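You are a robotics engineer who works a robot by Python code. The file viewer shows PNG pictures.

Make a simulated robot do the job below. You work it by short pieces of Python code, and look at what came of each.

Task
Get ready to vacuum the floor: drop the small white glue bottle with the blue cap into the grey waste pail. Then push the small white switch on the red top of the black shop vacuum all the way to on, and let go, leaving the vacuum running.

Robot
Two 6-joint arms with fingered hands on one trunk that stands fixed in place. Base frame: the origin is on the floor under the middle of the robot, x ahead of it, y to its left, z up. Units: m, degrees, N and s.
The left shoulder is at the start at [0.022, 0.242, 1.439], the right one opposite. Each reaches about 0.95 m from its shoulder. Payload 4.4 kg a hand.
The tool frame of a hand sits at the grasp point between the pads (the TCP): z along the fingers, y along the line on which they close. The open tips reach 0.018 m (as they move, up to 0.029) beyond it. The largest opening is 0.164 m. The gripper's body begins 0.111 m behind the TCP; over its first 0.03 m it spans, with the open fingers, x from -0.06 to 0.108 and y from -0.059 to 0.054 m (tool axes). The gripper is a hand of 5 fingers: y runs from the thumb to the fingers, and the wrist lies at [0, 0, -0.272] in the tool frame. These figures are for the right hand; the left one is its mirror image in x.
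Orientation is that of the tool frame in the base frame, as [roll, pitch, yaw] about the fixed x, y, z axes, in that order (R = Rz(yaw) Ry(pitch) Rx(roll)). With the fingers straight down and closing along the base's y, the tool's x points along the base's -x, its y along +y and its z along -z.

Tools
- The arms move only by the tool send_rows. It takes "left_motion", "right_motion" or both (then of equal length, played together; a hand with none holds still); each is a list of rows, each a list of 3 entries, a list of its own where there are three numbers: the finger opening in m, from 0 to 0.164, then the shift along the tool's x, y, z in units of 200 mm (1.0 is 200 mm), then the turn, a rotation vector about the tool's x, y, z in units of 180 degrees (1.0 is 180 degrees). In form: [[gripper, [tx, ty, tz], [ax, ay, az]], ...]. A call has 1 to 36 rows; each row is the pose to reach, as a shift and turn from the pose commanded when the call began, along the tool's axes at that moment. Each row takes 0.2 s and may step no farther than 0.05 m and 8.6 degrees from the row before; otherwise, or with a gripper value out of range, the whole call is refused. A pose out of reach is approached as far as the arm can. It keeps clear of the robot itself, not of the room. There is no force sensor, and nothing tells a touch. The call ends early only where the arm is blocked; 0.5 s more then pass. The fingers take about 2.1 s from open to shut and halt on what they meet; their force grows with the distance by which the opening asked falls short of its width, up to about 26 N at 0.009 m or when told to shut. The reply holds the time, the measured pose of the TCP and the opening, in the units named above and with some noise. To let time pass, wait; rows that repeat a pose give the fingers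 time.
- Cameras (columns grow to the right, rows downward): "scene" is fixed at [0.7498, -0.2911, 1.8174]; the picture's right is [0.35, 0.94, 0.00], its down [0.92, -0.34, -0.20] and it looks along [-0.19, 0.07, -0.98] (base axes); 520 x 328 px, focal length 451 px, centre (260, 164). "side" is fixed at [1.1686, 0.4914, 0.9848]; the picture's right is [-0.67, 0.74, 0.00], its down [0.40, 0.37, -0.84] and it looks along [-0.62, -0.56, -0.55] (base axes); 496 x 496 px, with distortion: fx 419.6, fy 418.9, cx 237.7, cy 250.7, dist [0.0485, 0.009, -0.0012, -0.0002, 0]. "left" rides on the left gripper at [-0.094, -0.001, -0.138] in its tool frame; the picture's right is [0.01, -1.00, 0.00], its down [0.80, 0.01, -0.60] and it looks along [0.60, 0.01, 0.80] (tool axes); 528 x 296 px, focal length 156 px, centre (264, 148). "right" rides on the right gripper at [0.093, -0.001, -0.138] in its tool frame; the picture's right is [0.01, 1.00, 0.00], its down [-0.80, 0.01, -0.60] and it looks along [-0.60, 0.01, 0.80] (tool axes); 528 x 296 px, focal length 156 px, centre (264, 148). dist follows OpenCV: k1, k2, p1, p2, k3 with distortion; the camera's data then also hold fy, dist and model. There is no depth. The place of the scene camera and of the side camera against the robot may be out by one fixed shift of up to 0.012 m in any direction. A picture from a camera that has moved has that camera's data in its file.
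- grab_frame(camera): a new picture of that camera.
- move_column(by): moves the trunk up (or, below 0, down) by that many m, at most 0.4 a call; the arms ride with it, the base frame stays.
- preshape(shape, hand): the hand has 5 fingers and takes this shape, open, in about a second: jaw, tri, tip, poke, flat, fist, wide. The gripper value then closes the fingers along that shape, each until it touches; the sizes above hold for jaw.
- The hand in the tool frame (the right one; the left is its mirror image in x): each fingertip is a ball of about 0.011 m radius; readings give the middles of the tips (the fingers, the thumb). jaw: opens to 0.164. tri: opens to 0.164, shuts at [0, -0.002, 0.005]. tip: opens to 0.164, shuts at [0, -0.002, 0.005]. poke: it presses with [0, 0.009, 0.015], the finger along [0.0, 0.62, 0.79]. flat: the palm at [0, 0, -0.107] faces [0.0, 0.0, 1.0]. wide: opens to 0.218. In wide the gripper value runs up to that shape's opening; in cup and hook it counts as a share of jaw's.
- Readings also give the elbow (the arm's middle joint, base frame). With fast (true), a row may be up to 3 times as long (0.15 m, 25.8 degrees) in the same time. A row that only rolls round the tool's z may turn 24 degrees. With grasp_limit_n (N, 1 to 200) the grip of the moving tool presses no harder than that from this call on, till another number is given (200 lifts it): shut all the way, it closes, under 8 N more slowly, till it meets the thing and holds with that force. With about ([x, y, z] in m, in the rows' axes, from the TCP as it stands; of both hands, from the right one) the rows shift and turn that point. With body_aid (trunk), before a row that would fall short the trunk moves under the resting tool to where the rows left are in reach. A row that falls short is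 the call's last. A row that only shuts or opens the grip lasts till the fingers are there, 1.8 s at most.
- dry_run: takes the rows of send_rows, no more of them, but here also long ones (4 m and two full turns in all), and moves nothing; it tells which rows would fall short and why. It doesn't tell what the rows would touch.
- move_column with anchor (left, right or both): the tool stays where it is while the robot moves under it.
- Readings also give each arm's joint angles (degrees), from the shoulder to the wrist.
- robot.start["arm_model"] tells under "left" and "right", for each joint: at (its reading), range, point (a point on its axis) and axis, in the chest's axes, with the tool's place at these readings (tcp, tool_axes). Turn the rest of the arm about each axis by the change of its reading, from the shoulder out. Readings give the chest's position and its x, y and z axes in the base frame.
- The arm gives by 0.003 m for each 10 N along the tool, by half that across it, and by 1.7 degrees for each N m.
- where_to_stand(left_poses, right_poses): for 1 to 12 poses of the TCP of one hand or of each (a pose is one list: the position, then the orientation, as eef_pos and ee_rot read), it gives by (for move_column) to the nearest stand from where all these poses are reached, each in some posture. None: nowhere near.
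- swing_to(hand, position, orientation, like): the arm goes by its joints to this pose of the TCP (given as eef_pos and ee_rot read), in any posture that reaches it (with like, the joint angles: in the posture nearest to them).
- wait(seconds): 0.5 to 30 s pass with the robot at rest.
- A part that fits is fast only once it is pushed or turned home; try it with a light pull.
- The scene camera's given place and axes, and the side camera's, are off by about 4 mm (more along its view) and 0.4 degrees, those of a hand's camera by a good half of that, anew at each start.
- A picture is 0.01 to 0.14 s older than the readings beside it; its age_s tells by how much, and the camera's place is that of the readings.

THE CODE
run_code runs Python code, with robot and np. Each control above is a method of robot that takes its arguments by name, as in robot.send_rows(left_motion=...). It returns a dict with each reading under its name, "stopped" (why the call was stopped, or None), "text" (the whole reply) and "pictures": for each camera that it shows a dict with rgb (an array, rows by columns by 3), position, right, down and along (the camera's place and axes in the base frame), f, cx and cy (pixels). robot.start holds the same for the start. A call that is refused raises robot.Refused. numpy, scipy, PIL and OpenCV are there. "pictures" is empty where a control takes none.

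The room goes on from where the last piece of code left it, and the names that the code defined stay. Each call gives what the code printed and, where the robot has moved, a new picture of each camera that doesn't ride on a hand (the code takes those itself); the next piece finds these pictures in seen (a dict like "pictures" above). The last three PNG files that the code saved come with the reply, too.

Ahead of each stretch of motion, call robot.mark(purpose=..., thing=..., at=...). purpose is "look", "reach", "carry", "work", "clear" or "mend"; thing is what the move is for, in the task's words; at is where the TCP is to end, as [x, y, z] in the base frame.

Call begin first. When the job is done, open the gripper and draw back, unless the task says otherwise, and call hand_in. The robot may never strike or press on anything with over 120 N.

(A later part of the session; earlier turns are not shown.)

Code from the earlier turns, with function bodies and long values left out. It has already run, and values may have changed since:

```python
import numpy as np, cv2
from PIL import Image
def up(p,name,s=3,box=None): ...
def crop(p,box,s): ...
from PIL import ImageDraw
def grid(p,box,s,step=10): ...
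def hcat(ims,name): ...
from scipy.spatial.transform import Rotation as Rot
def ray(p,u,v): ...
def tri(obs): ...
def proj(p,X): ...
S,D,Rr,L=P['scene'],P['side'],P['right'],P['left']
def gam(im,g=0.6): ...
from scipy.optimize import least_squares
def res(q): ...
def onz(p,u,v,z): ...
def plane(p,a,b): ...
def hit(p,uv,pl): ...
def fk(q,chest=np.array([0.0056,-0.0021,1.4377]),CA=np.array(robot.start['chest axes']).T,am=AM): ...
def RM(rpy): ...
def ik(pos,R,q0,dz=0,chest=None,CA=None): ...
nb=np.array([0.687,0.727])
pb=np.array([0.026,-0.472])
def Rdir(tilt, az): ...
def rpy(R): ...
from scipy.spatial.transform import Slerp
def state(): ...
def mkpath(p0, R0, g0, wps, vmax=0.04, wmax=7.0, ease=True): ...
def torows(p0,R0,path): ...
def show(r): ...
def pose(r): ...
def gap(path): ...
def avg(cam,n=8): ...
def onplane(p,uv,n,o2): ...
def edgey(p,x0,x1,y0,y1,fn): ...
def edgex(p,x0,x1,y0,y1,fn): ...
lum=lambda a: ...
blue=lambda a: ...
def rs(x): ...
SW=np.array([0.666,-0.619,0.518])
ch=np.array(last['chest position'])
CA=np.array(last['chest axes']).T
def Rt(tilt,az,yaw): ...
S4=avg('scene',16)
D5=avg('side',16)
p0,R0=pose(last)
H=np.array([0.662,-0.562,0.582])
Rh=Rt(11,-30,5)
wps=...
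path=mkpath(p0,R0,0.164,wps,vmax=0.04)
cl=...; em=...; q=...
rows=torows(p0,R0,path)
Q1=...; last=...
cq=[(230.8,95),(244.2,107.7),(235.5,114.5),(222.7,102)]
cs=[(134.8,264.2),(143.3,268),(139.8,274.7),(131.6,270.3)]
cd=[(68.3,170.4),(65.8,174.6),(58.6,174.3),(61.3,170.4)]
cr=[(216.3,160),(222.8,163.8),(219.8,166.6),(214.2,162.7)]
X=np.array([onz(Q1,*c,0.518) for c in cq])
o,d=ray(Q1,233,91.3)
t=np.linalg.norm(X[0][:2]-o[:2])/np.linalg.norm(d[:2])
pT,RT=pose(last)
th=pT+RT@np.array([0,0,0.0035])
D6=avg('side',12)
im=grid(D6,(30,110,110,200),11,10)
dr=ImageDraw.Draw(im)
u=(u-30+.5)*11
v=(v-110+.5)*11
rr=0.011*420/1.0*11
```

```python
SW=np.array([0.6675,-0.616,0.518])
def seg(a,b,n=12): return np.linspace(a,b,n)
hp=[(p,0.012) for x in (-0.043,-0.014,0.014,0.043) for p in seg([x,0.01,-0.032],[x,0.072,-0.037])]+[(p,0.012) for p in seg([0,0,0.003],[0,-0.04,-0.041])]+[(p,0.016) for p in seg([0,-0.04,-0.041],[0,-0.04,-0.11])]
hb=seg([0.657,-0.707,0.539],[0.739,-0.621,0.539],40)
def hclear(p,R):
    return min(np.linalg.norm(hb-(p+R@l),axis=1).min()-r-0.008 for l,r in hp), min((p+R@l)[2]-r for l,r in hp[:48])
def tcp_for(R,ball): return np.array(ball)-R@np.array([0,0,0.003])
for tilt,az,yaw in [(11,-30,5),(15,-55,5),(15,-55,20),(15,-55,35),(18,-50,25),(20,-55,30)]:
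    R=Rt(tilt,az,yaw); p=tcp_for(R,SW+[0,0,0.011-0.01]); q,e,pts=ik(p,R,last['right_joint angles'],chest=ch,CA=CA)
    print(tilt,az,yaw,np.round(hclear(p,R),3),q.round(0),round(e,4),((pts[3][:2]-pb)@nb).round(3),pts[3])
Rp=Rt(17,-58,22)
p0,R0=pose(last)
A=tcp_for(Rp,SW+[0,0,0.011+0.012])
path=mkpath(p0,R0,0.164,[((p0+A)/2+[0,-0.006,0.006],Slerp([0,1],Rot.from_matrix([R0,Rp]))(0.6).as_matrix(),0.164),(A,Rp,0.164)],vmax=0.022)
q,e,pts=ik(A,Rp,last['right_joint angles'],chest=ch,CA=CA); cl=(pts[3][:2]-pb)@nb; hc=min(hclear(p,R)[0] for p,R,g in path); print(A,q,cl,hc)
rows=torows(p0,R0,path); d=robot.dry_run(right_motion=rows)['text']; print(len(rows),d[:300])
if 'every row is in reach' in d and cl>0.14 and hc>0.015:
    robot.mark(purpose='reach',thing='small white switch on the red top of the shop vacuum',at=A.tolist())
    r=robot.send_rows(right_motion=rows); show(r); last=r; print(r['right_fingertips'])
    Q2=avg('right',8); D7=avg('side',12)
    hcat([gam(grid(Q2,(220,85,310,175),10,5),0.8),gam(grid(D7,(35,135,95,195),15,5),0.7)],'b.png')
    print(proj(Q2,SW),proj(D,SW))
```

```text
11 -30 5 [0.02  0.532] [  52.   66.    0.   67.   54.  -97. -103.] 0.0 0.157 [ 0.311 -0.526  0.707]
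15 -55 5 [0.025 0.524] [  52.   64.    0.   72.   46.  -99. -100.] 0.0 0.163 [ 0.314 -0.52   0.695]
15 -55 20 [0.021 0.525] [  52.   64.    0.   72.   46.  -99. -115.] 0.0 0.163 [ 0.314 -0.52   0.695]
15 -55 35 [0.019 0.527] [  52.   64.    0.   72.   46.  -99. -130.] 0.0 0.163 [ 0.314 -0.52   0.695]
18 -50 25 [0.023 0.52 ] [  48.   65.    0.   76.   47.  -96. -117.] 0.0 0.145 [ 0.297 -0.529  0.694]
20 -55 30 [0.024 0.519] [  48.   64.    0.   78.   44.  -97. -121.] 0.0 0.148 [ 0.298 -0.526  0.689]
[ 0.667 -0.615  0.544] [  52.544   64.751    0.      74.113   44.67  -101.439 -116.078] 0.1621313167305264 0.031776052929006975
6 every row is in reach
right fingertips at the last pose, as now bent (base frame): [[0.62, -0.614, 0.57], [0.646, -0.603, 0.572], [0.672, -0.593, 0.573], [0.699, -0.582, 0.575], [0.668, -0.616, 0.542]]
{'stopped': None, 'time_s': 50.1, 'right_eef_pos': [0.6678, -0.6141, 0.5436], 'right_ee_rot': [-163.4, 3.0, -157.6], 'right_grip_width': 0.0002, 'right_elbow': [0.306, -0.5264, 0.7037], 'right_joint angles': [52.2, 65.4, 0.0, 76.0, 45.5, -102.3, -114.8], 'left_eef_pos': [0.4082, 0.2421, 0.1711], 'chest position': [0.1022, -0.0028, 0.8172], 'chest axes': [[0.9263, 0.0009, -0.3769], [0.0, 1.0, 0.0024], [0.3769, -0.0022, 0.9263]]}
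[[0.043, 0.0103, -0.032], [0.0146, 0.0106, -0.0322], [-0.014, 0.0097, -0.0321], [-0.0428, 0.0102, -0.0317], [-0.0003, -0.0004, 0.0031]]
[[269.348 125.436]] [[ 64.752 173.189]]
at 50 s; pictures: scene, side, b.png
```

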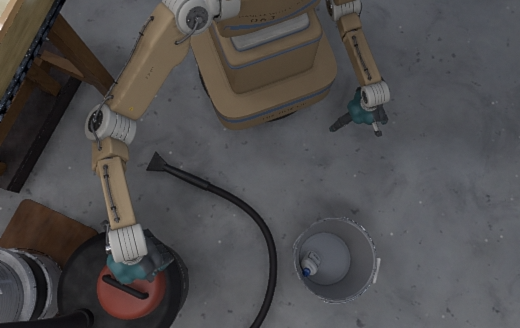

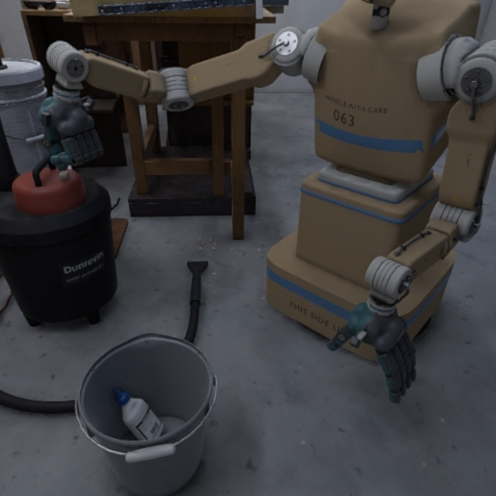

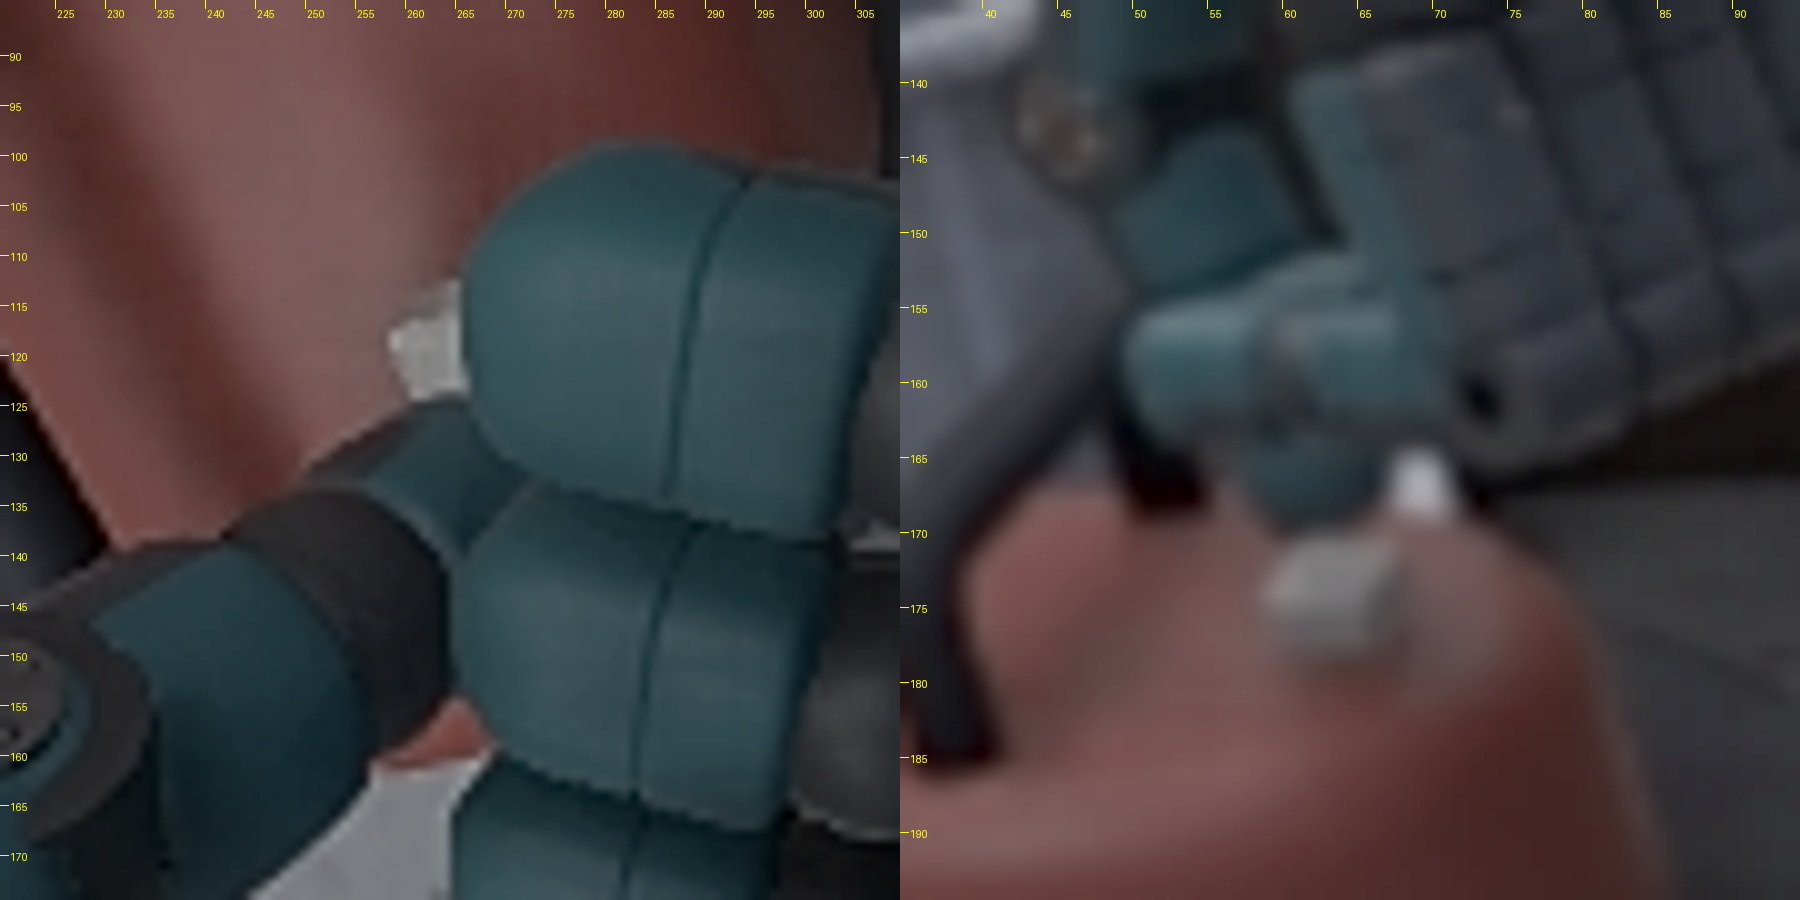

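```python
Dc=tri([(Q1,*cq[3]),(Q2,258.3,118.3),(D5,*cd[3])]); print('corner',Dc,onz(Q2,258.3,118.3,0.518))
p0,R0=pose(last); print('ball',p0+R0@[0,0,0.003])
path=[(p0+np.array([0,0,-z]),R0,0.164) for z in (0.005,0.010,0.014,0.018,0.021)]
rows=torows(p0,R0,path); pcmd=path[-1][0]
robot.mark(purpose='work',thing='small white switch on the red top of the shop vacuum',at=pcmd.round(4).tolist())
r=robot.send_rows(right_motion=rows); show(r); last=r; print(pcmd, r['right_fingertips'])
Q3=avg('right',8); D8=avg('side',12)
hcat([gam(grid(Q3,(220,85,310,175),10,5),0.8),gam(grid(D8,(35,135,95,195),15,5),0.7)],'b.png')
```

```text
corner (array([ 0.665, -0.631,  0.52 ]), [0.0028, 0.0006, 0.0032]) [ 0.666 -0.631  0.518]
ball [ 0.668 -0.615  0.541]
{'stopped': None, 'time_s': 51.6, 'right_eef_pos': [0.6672, -0.6159, 0.5383], 'right_ee_rot': [-162.2, 2.7, -157.7], 'right_grip_width': 0.0002, 'right_elbow': [0.3111, -0.521, 0.6982], 'right_joint angles': [51.9, 64.2, 0.0, 75.4, 43.4, -101.6, -115.3], 'left_eef_pos': [0.4074, 0.2417, 0.1713], 'chest position': [0.0993, -0.0, 0.8182], 'chest axes': [[0.9277, -0.0004, -0.3734], [0.0003, 1.0, -0.0004], [0.3734, 0.0003, 0.9277]]}
[ 0.668 -0.614  0.523] [[0.043, 0.0103, -0.032], [0.0146, 0.0106, -0.0322], [-0.014, 0.0097, -0.0321], [-0.0428, 0.0102, -0.0317], [0.0, 0.0004, 0.0033]]
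at 52 s; pictures: scene, side, b.png
```

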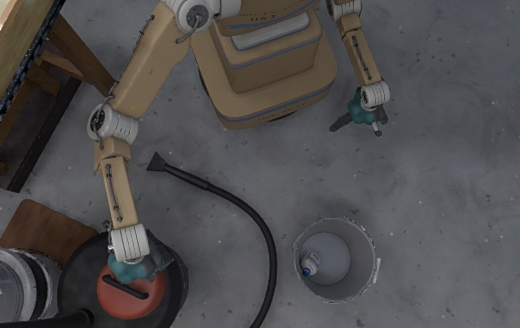

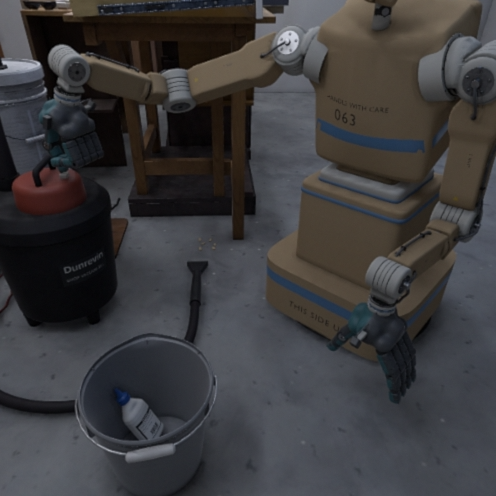

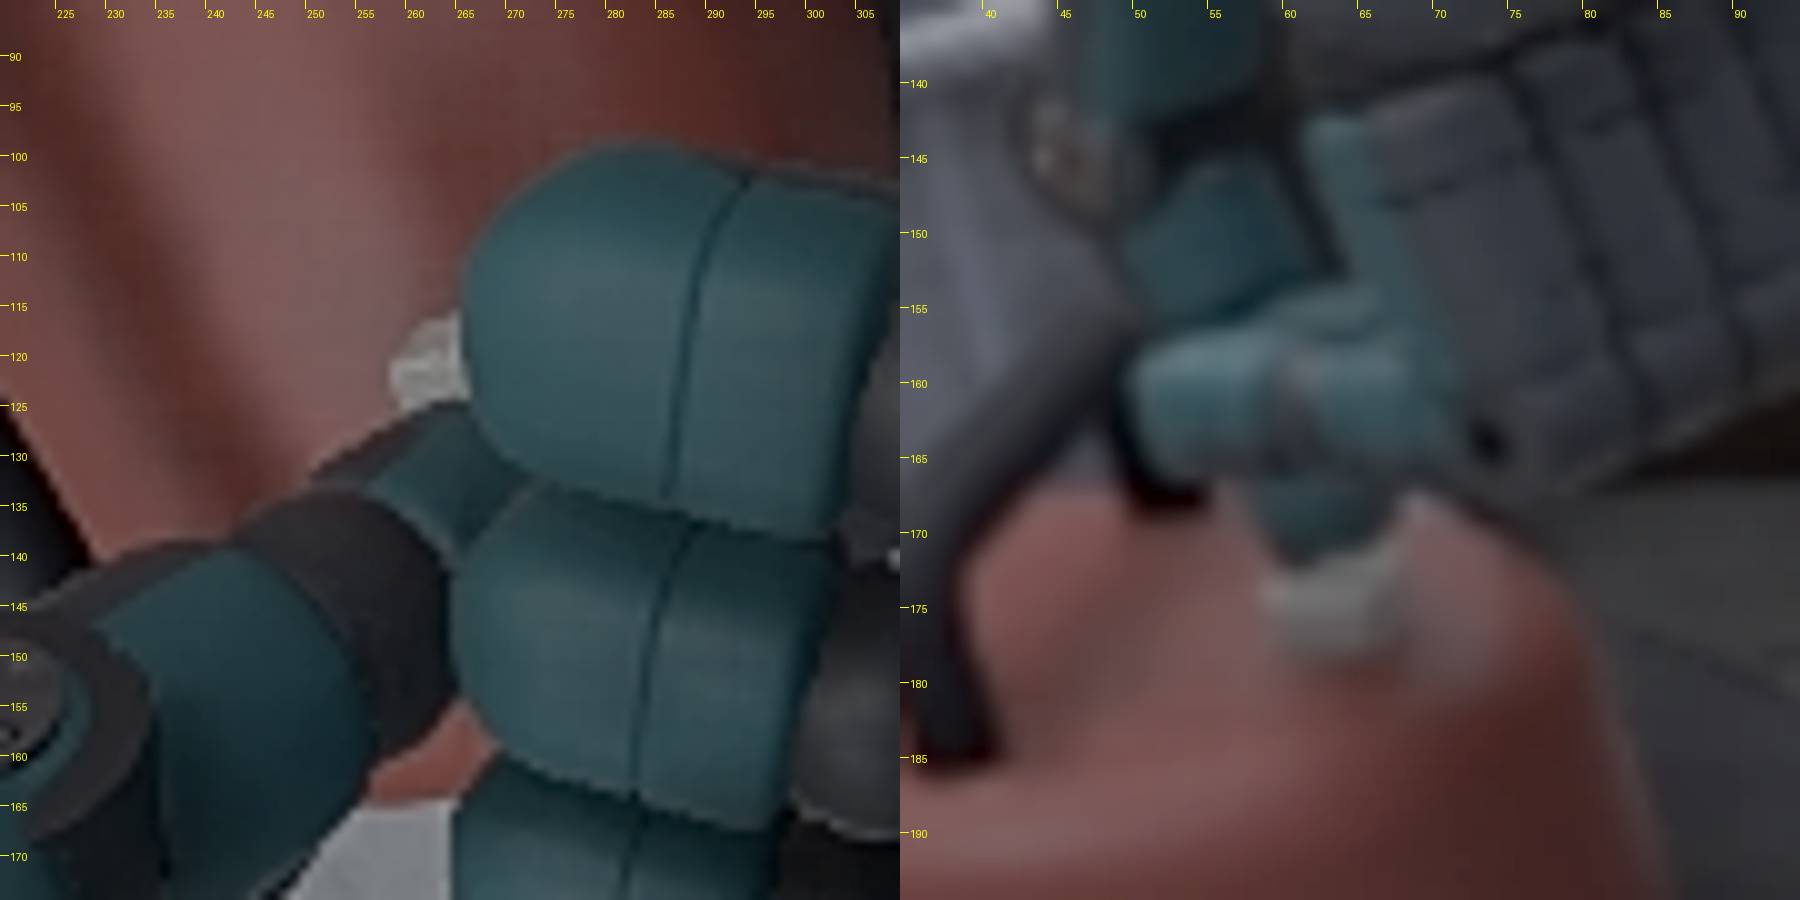

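```python
def boxpts(x):
    c=x[:3]; R=Rot.from_euler('ZYX',x[3:6],degrees=True).as_matrix(); L,Wd,Hh=x[6:9]
    loc=np.array([[-L/2,Wd/2,0],[L/2,Wd/2,0],[L/2,-Wd/2,0],[-L/2,-Wd/2,0]])
    return np.r_[loc,loc-[0,0,Hh]]@R.T+c
faces=[(0,1,2,3),(0,1,5,4),(1,2,6,5),(2,3,7,6),(3,0,4,7)]
from scipy.ndimage import gaussian_filter
def masks(p,X,box,sh,sig,ss=8):
    uv=proj(p,X)+sh; W_,H_=box[2]-box[0],box[3]-box[1]; out=[]; cen=X.mean(0)
    gx,gy=np.meshgrid((np.arange(W_*3)+.5)/3-.5+box[0],(np.arange(H_*3)+.5)/3-.5+box[1])
    for f in faces:
        fc=X[list(f)].mean(0)
        if (fc-cen)@(p['position']-fc)<=0: continue
        q=uv[list(f)]; s=np.sign(np.cross(np.r_[q[1]-q[0],0],np.r_[q[2]-q[1],0])[2]); m=np.ones_like(gx)
        for i in range(4):
            a,b=q[i],q[(i+1)%4]; e=(b-a)/np.linalg.norm(b-a); dd=s*(e[0]*(gy-a[1])-e[1]*(gx-a[0])); m*=np.clip(dd*3+.5,0,1)
        out.append(gaussian_filter(m,sig*3).reshape(H_,3,W_,3).mean((1,3)))
    return out
views=[(Q1,(218,86,251,120),0.3),(D5,(55,168,73,182),0.7),(S4,(128,260,147,279),0.6)]
def resid(x,vis=False):
    X=boxpts(x); rr=[]; ims=[]
    for k,(p,box,sig) in enumerate(views):
        sh=np.zeros(2) if k==0 else x[9+2*(k-1):11+2*(k-1)]
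        M=masks(p,X,box,sh,sig); I=p['rgb'][box[1]:box[3],box[0]:box[2]].astype(float)
        bg=1-np.sum(M,0); yy,xx=np.mgrid[:I.shape[0],:I.shape[1]]/10
        A=np.stack([m.ravel() for m in M]+[(bg*t).ravel() for t in (1,xx,yy,xx*yy,xx*xx,yy*yy)],1)
        co=np.linalg.lstsq(A,I.reshape(-1,3),rcond=None)[0]; F=A@co; rr.append((F-I.reshape(-1,3)).ravel()); ims.append((I,F.reshape(I.shape)))
    if vis: return ims
    return np.r_[np.concatenate(rr),(x[2]-0.519)*2e4]
for t0 in (0,10,-5):
    x0=np.array([0.667,-0.616,0.519,47,t0,0,0.024,0.018,0.011,-1,-0.5,-1,0])
    s=least_squares(resid,x0,x_scale=[1e-3]*3+[3]*3+[1e-3]*3+[.5]*4,diff_step=None,loss='soft_l1',f_scale=6,max_nfev=60)
    print(np.round(s.x,4).tolist(),round(s.cost))
xs=s.x; print(boxpts(xs))
ims=resid(xs,True); hcat([Image.fromarray(np.clip(np.vstack([a,b])*1.3,0,255).astype(np.uint8)).resize((a.shape[1]*14,a.shape[0]*28),Image.NEAREST) for a,b in ims],'a.png')
```

```text
[0.6725, -0.6176, 0.5079, 44.5468, 2.2344, -1.9368, 0.0263, 0.0192, 0.0262, 0.0181, -4.319, -4.7363, -2.9563] 80200
[0.6734, -0.618, 0.5065, 44.7768, 1.9304, -1.6666, 0.0264, 0.0194, 0.0261, 0.2555, -4.8214, -4.8068, -3.3278] 80328
[0.6693, -0.6162, 0.5129, 44.2985, 2.5628, -5.6503, 0.0258, 0.018, 0.0297, -0.9295, -2.4278, -4.5717, -1.4851] 80042
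[[ 0.654 -0.619  0.513]
 [ 0.672 -0.601  0.511]
 [ 0.685 -0.614  0.513]
 [ 0.666 -0.632  0.514]
 [ 0.655 -0.622  0.483]
 [ 0.673 -0.604  0.482]
 [ 0.686 -0.617  0.484]
 [ 0.668 -0.635  0.485]]
at 52 s; pictures: a.png
```

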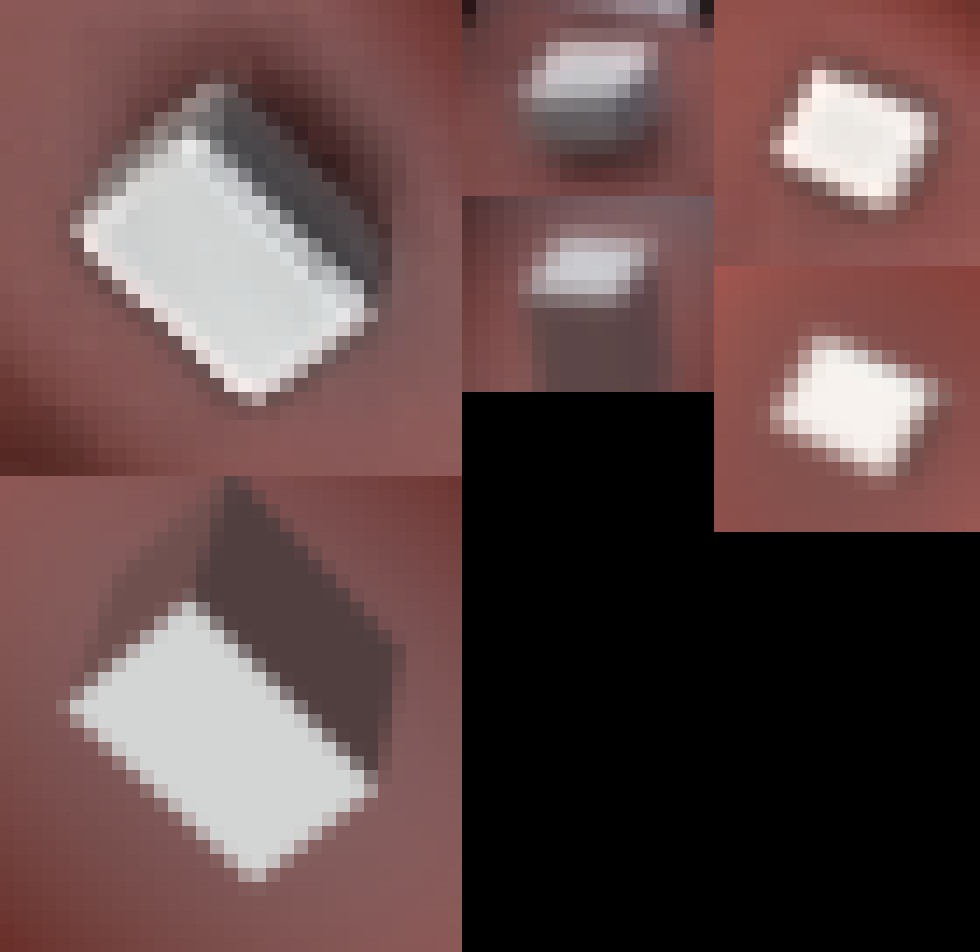

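```python
def rectify(p,z,c=(0.70,-0.66),half=0.125,n=750,az=45):
    a=np.radians(az); e1=np.array([np.cos(a),np.sin(a)]); e2=np.array([-np.sin(a),np.cos(a)])
    t=np.linspace(-half,half,n); U,V=np.meshgrid(t,-t)
    XY=np.array(c)+U[...,None]*e1+V[...,None]*e2
    uv=proj(p,np.c_[XY.reshape(-1,2),np.full(n*n,z)]).reshape(n,n,2).astype(np.float32)
    im=Image.fromarray(cv2.remap(p['rgb'],uv[...,0],uv[...,1],cv2.INTER_CUBIC)); d=ImageDraw.Draw(im)
    for k in np.arange(-0.12,0.121,0.02):
        x=(k+half)/(2*half)*(n-1); d.line([(x,0),(x,10)],fill='yellow'); d.text((x-8,12),'%d'%round(k*1000),fill='yellow'); d.line([(0,n-1-x),(10,n-1-x)],fill='yellow'); d.text((12,n-1-x-5),'%d'%round(k*1000),fill='yellow')
    return gam(im,0.75)
hcat([rectify(S4,0.519),rectify(S4,0.539)],'a.png')
hcat([rectify(Q1,0.505),rectify(Q1,0.519)],'b.png')
hcat([gam(grid(D5,(0,145,100,215),14,10),0.7)],'c.png')
```

```text
at 52 s; pictures: a.png, b.png, c.png
```

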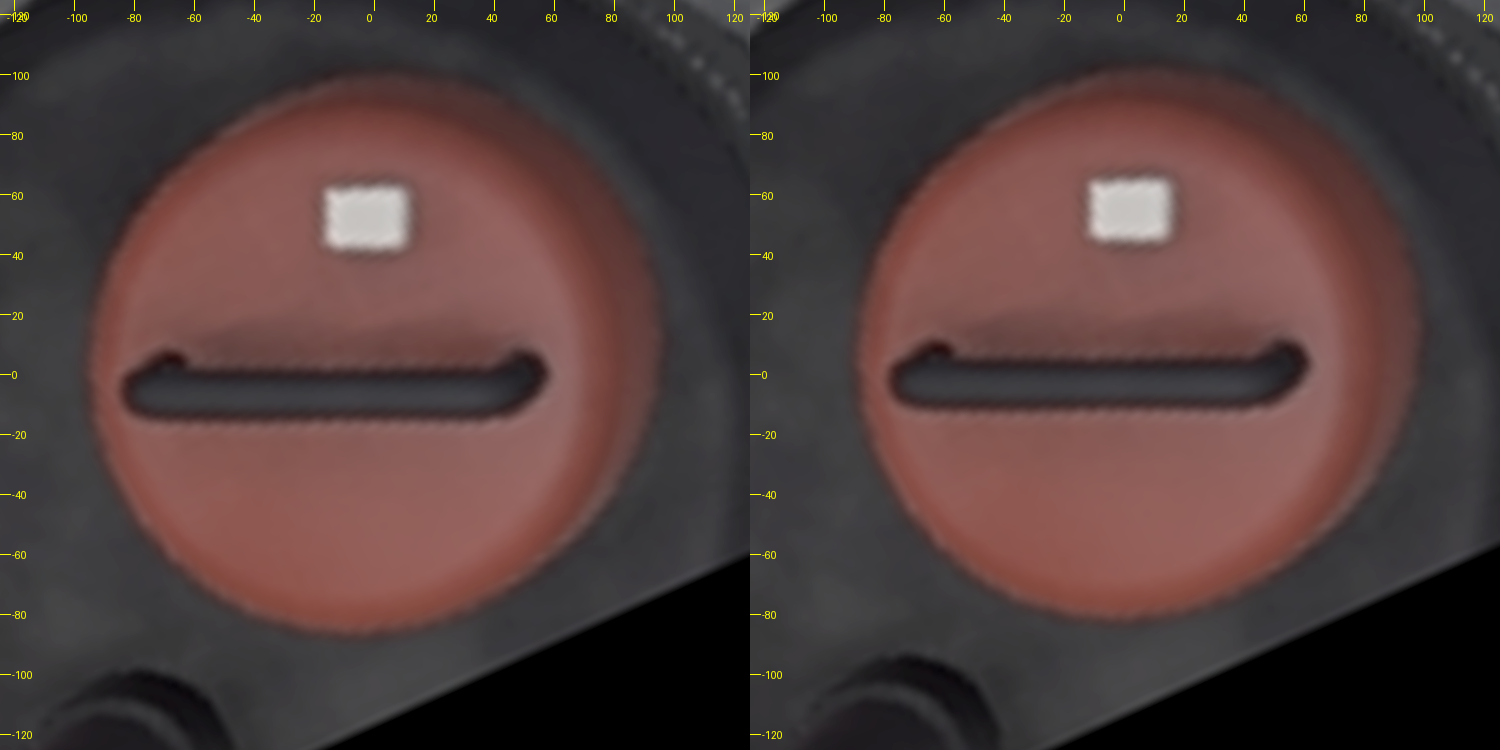

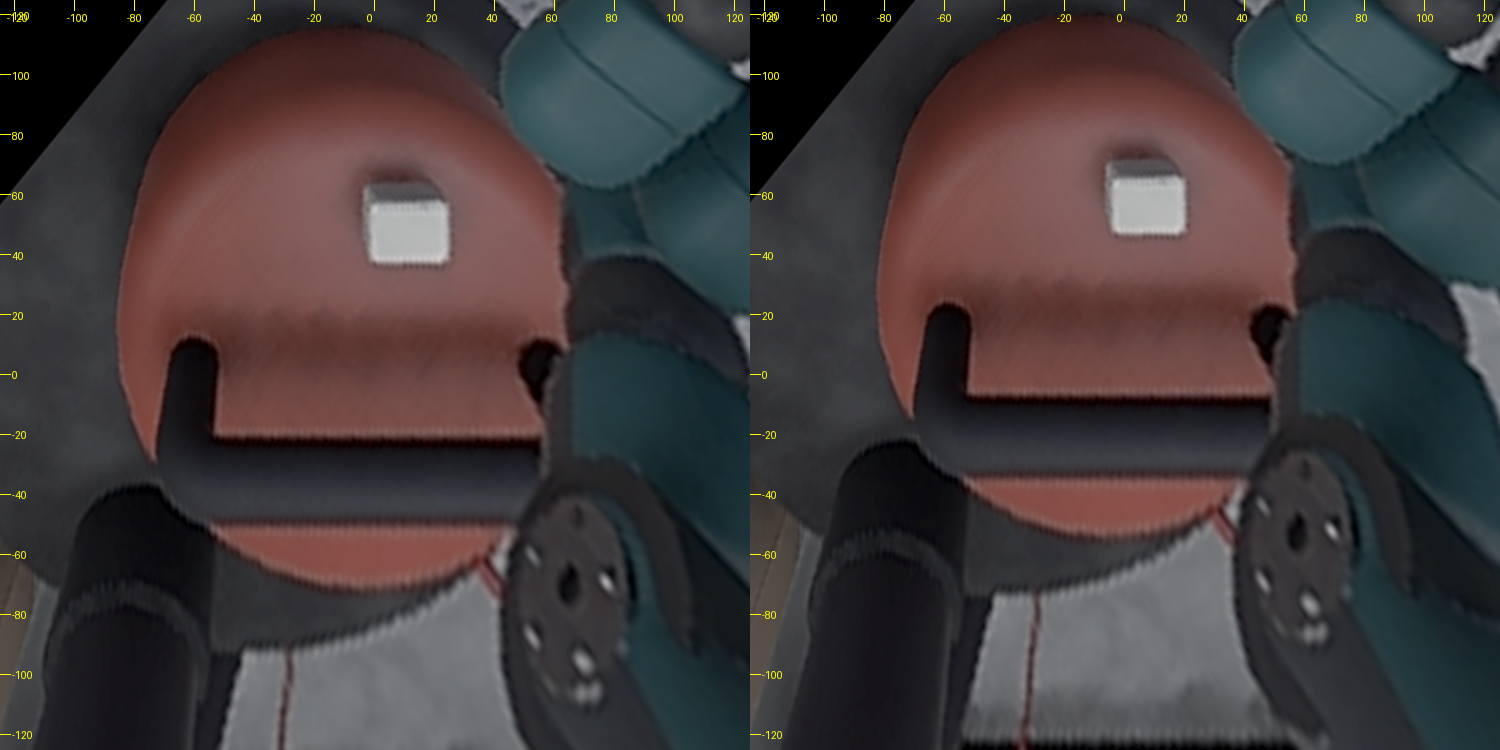

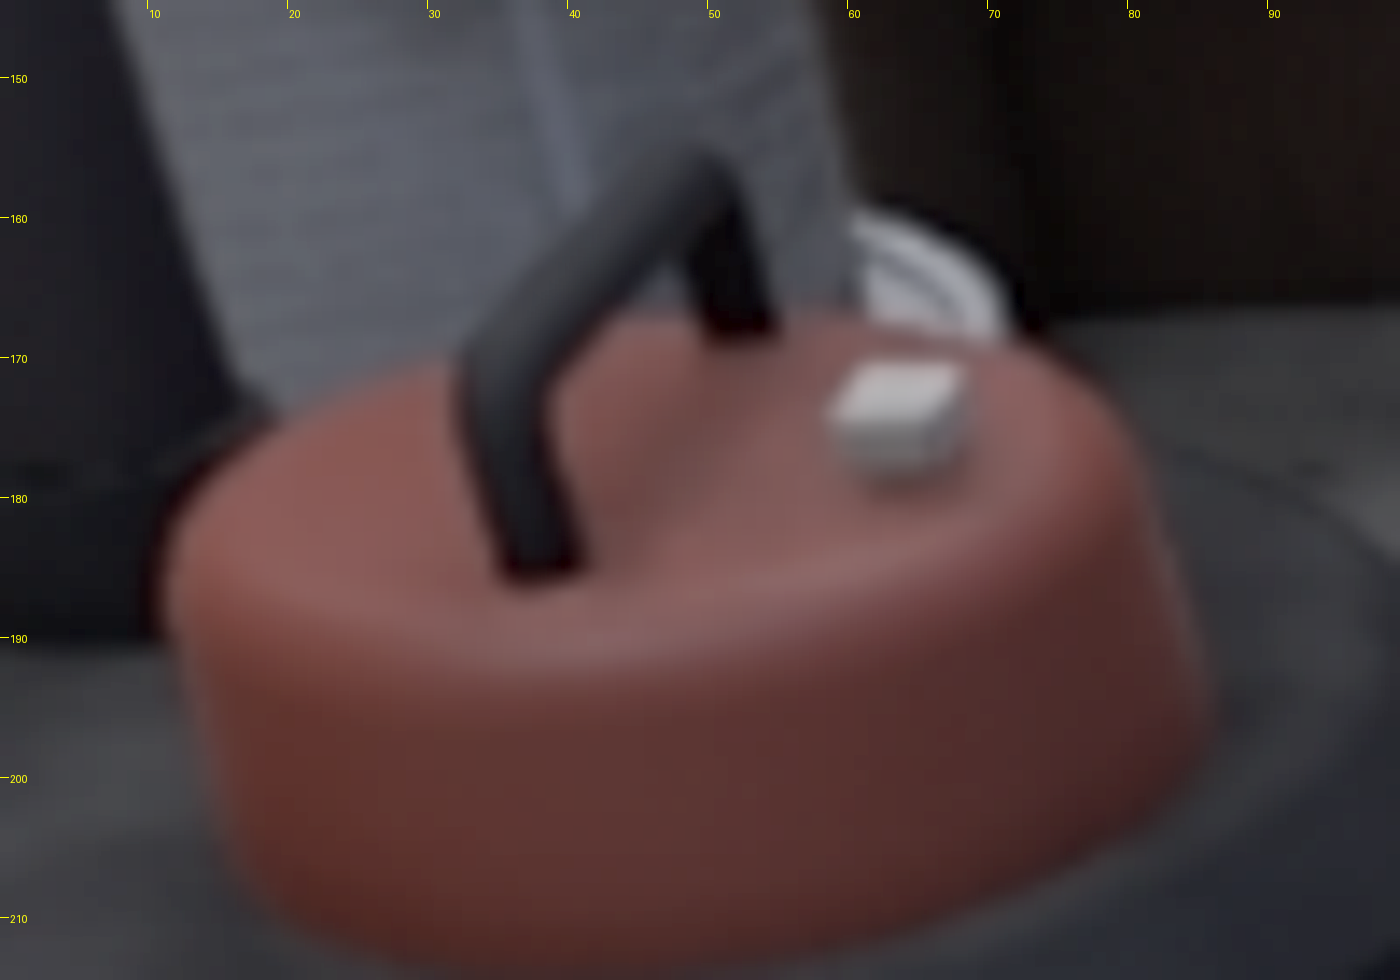

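```python
e1=np.array([0.7071,0.7071,0]); e2=np.array([-0.7071,0.7071,0])
Rc=R0.copy(); pc=pcmd.copy()
tg=[pc+np.array([0,0,0.0105])+e2*0.001]+[pc+np.array([0,0,0.0105])+e2*0.002-e1*s for s in (0.003,0.007,0.011,0.014)]
rows=torows(pc,Rc,[(p,Rc,0.164) for p in tg]); pc=tg[-1]
robot.mark(purpose='work',thing='small white switch on the red top of the shop vacuum',at=pc.round(4).tolist())
r=robot.send_rows(right_motion=rows); show(r); last=r; print(pc, r['right_fingertips'])
Q4=avg('right',8); D9=avg('side',12)
hcat([gam(grid(Q4,(220,85,310,175),10,5),0.8),gam(grid(D9,(35,135,95,195),15,5),0.7)],'b.png')
print(proj(Q4,[0.666,-0.631,0.518]))
```

```text
{'stopped': None, 'time_s': 53.1, 'right_eef_pos': [0.6578, -0.6227, 0.5375], 'right_ee_rot': [-163.2, 3.0, -157.6], 'right_grip_width': 0.0002, 'right_elbow': [0.3, -0.5331, 0.704], 'right_joint angles': [49.6, 67.0, 0.0, 76.8, 47.4, -100.6, -114.4], 'left_eef_pos': [0.4078, 0.2416, 0.1716], 'chest position': [0.1012, -0.001, 0.819], 'chest axes': [[0.9267, 0.0004, -0.3758], [0.0001, 1.0, 0.0013], [0.3758, -0.0012, 0.9267]]}
[ 0.656 -0.623  0.533] [[0.043, 0.0103, -0.032], [0.0146, 0.0106, -0.0322], [-0.014, 0.0097, -0.0321], [-0.0428, 0.0102, -0.0317], [-0.0002, 0.0003, 0.0042]]
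[[261.178 132.212]]
at 53 s; pictures: scene, side, b.png
```

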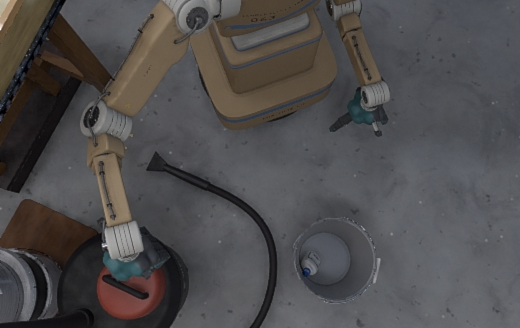

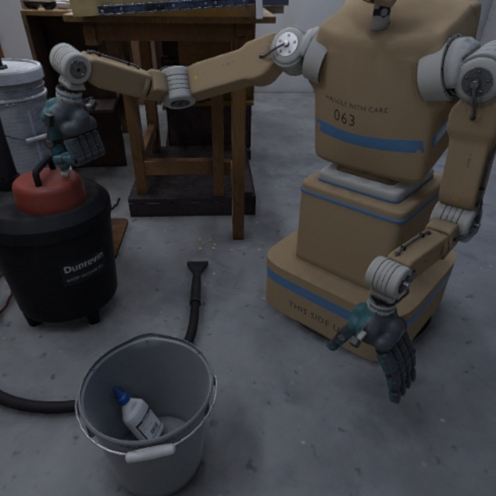

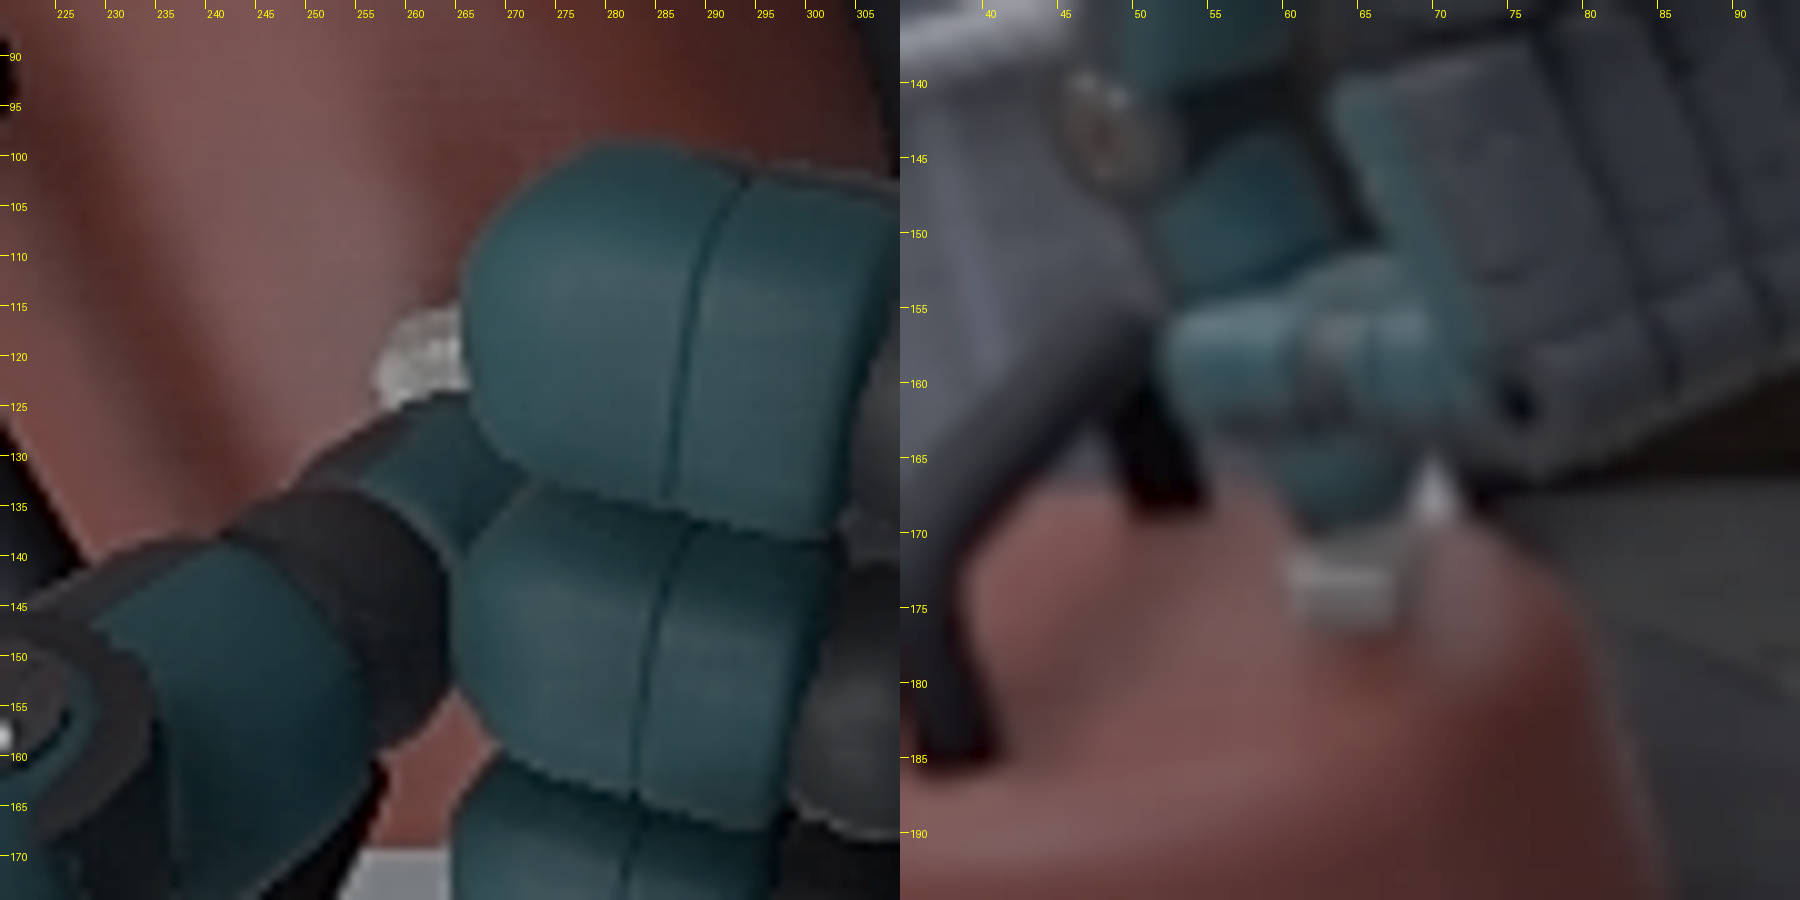

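```python
print('corner now',onz(Q4,256.8,121.3,0.518),'before',onz(Q3,258.3,121.3,0.518))
tg=[pc-e1*s for s in (0.004,0.008,0.011)]
rows=torows(pc,Rc,[(p,Rc,0.164) for p in tg]); pc=tg[-1]
robot.mark(purpose='work',thing='small white switch on the red top of the shop vacuum',at=pc.round(4).tolist())
r=robot.send_rows(right_motion=rows); show(r); last=r; print(pc, r['right_fingertips'])
Q5=avg('right',8); D10=avg('side',12)
hcat([gam(grid(Q5,(220,85,310,175),10,5),0.8),gam(grid(D10,(35,135,95,195),15,5),0.7)],'b.png')
```

```text
corner now [ 0.655 -0.641  0.518] before [ 0.663 -0.633  0.518]
{'stopped': None, 'time_s': 54.0, 'right_eef_pos': [0.6499, -0.6299, 0.5384], 'right_ee_rot': [-163.0, 3.3, -157.5], 'right_grip_width': 0.0002, 'right_elbow': [0.2878, -0.5413, 0.7108], 'right_joint angles': [47.8, 68.7, 0.0, 77.4, 49.4, -99.3, -114.2], 'left_eef_pos': [0.4079, 0.2419, 0.1716], 'chest position': [0.1012, -0.001, 0.819], 'chest axes': [[0.9267, 0.0006, -0.3758], [-0.0001, 1.0, 0.0013], [0.3758, -0.0012, 0.9267]]}
[ 0.649 -0.63   0.533] [[0.043, 0.0103, -0.032], [0.0146, 0.0106, -0.0322], [-0.014, 0.0097, -0.0321], [-0.0428, 0.0102, -0.0317], [-0.0002, 0.0003, 0.0042]]
at 54 s; pictures: scene, side, b.png
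```

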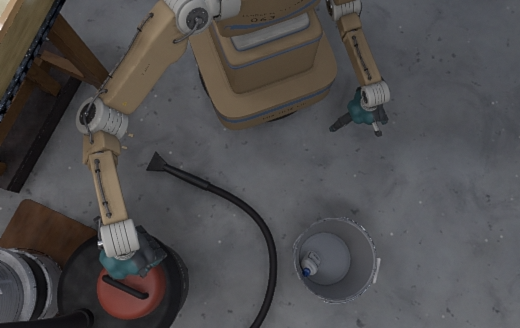

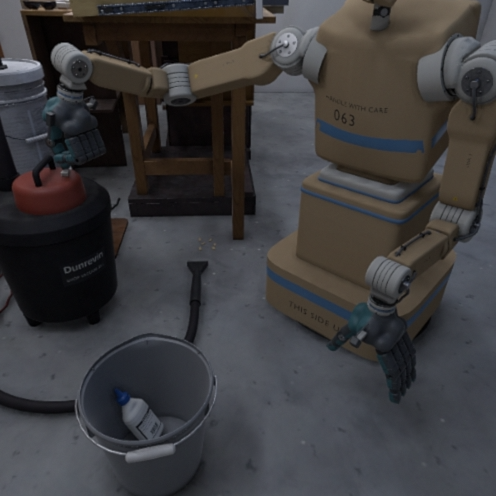

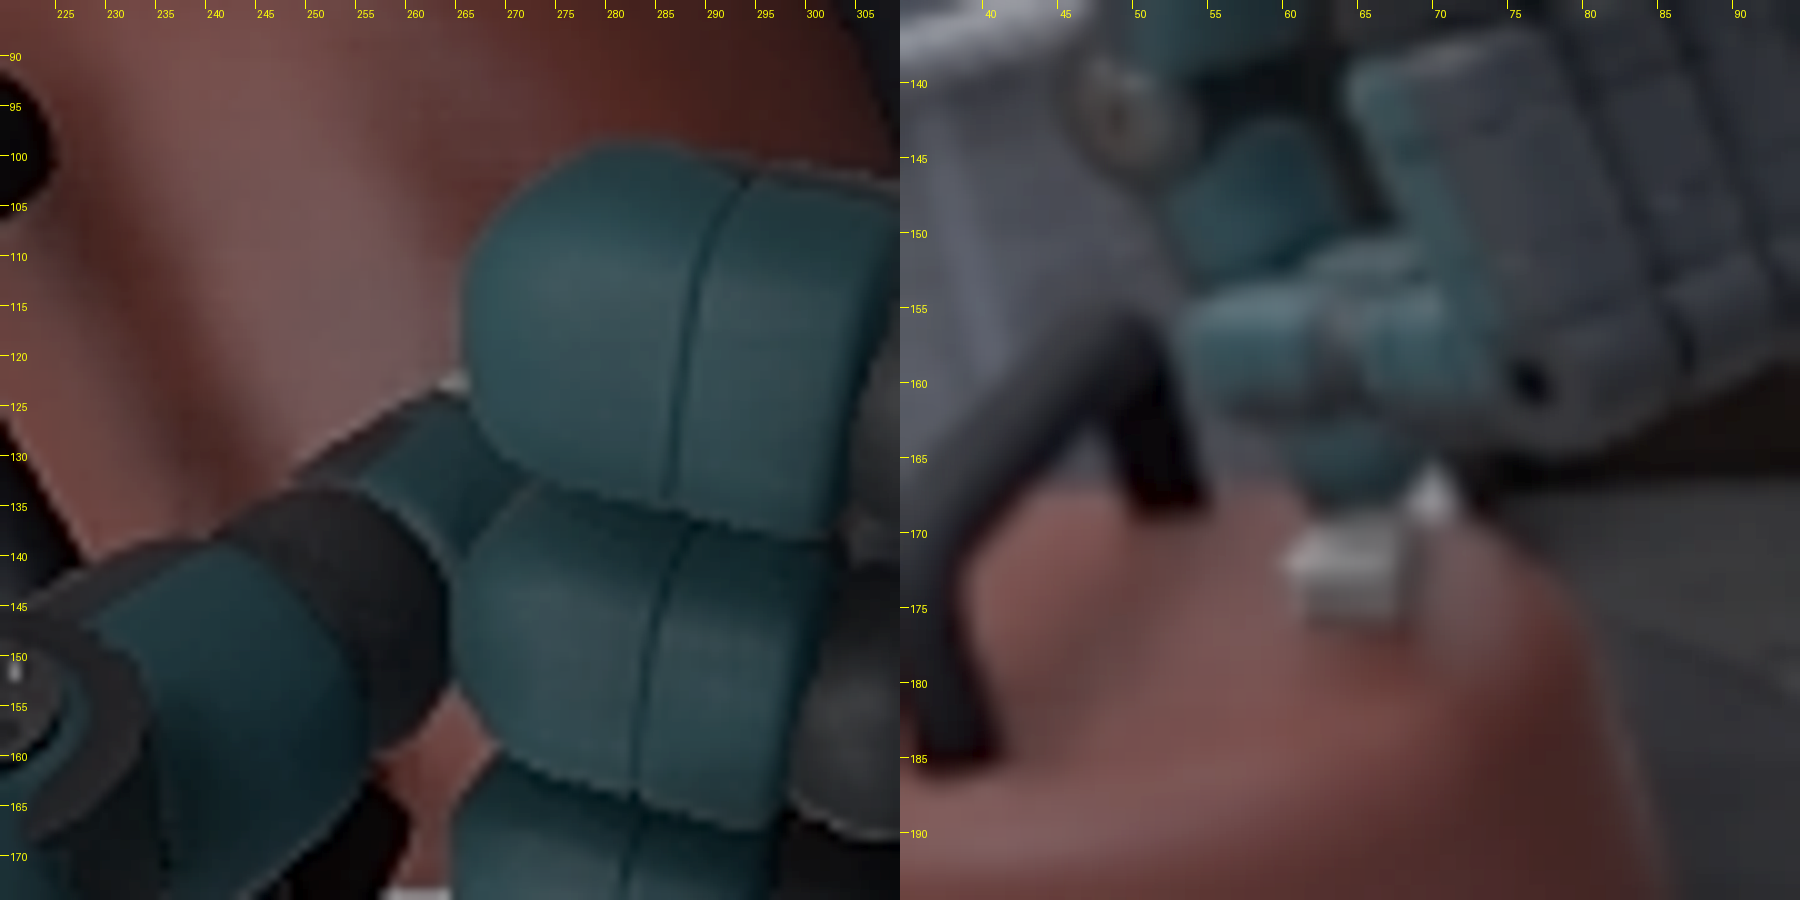

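```python
W1=pc+np.array([0,0,0.022]); W2=pc+np.array([0,0,0.04])+e1*0.03+e2*0.022
path=mkpath(pc,Rc,0.164,[(W1,Rc,0.164),(W2,Rc,0.164)],vmax=0.02)
rows=torows(pc,Rc,path); d=robot.dry_run(right_motion=rows)['text']; print(len(rows),d[:100], min(hclear(p,R)[0] for p,R,g in path))
robot.mark(purpose='clear',thing='small white switch on the red top of the shop vacuum',at=W2.round(4).tolist())
r=robot.send_rows(right_motion=rows); show(r); last=r; pc=W2
Q6=avg('right',12); D11=avg('side',16)
hcat([rectify(Q1,0.519),rectify(Q6,0.519)],'a.png')
hcat([gam(grid(D5,(35,145,95,195),14,5),0.7),gam(grid(D11,(35,145,95,195),14,5),0.7)],'b.png')
gam(crop(Q6,(0,0,528,296),3),0.8).save('c.png')
```

```text
6 every row is in reach
right fingertips at the last pose, as now bent (base frame): [[0.606, -0.594,  0.032729146262312665
{'stopped': None, 'time_s': 55.7, 'right_eef_pos': [0.6543, -0.5934, 0.574], 'right_ee_rot': [-163.4, 3.1, -157.7], 'right_grip_width': 0.0002, 'right_elbow': [0.3053, -0.5331, 0.7171], 'right_joint angles': [51.8, 67.9, 0.0, 82.2, 49.0, -106.5, -110.4], 'left_eef_pos': [0.408, 0.2418, 0.1717], 'chest position': [0.1029, -0.0011, 0.8184], 'chest axes': [[0.9263, 0.0008, -0.3768], [0.0001, 1.0, 0.0023], [0.3768, -0.0022, 0.9263]]}
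at 56 s; pictures: scene, side, a.png, b.png, c.png
```

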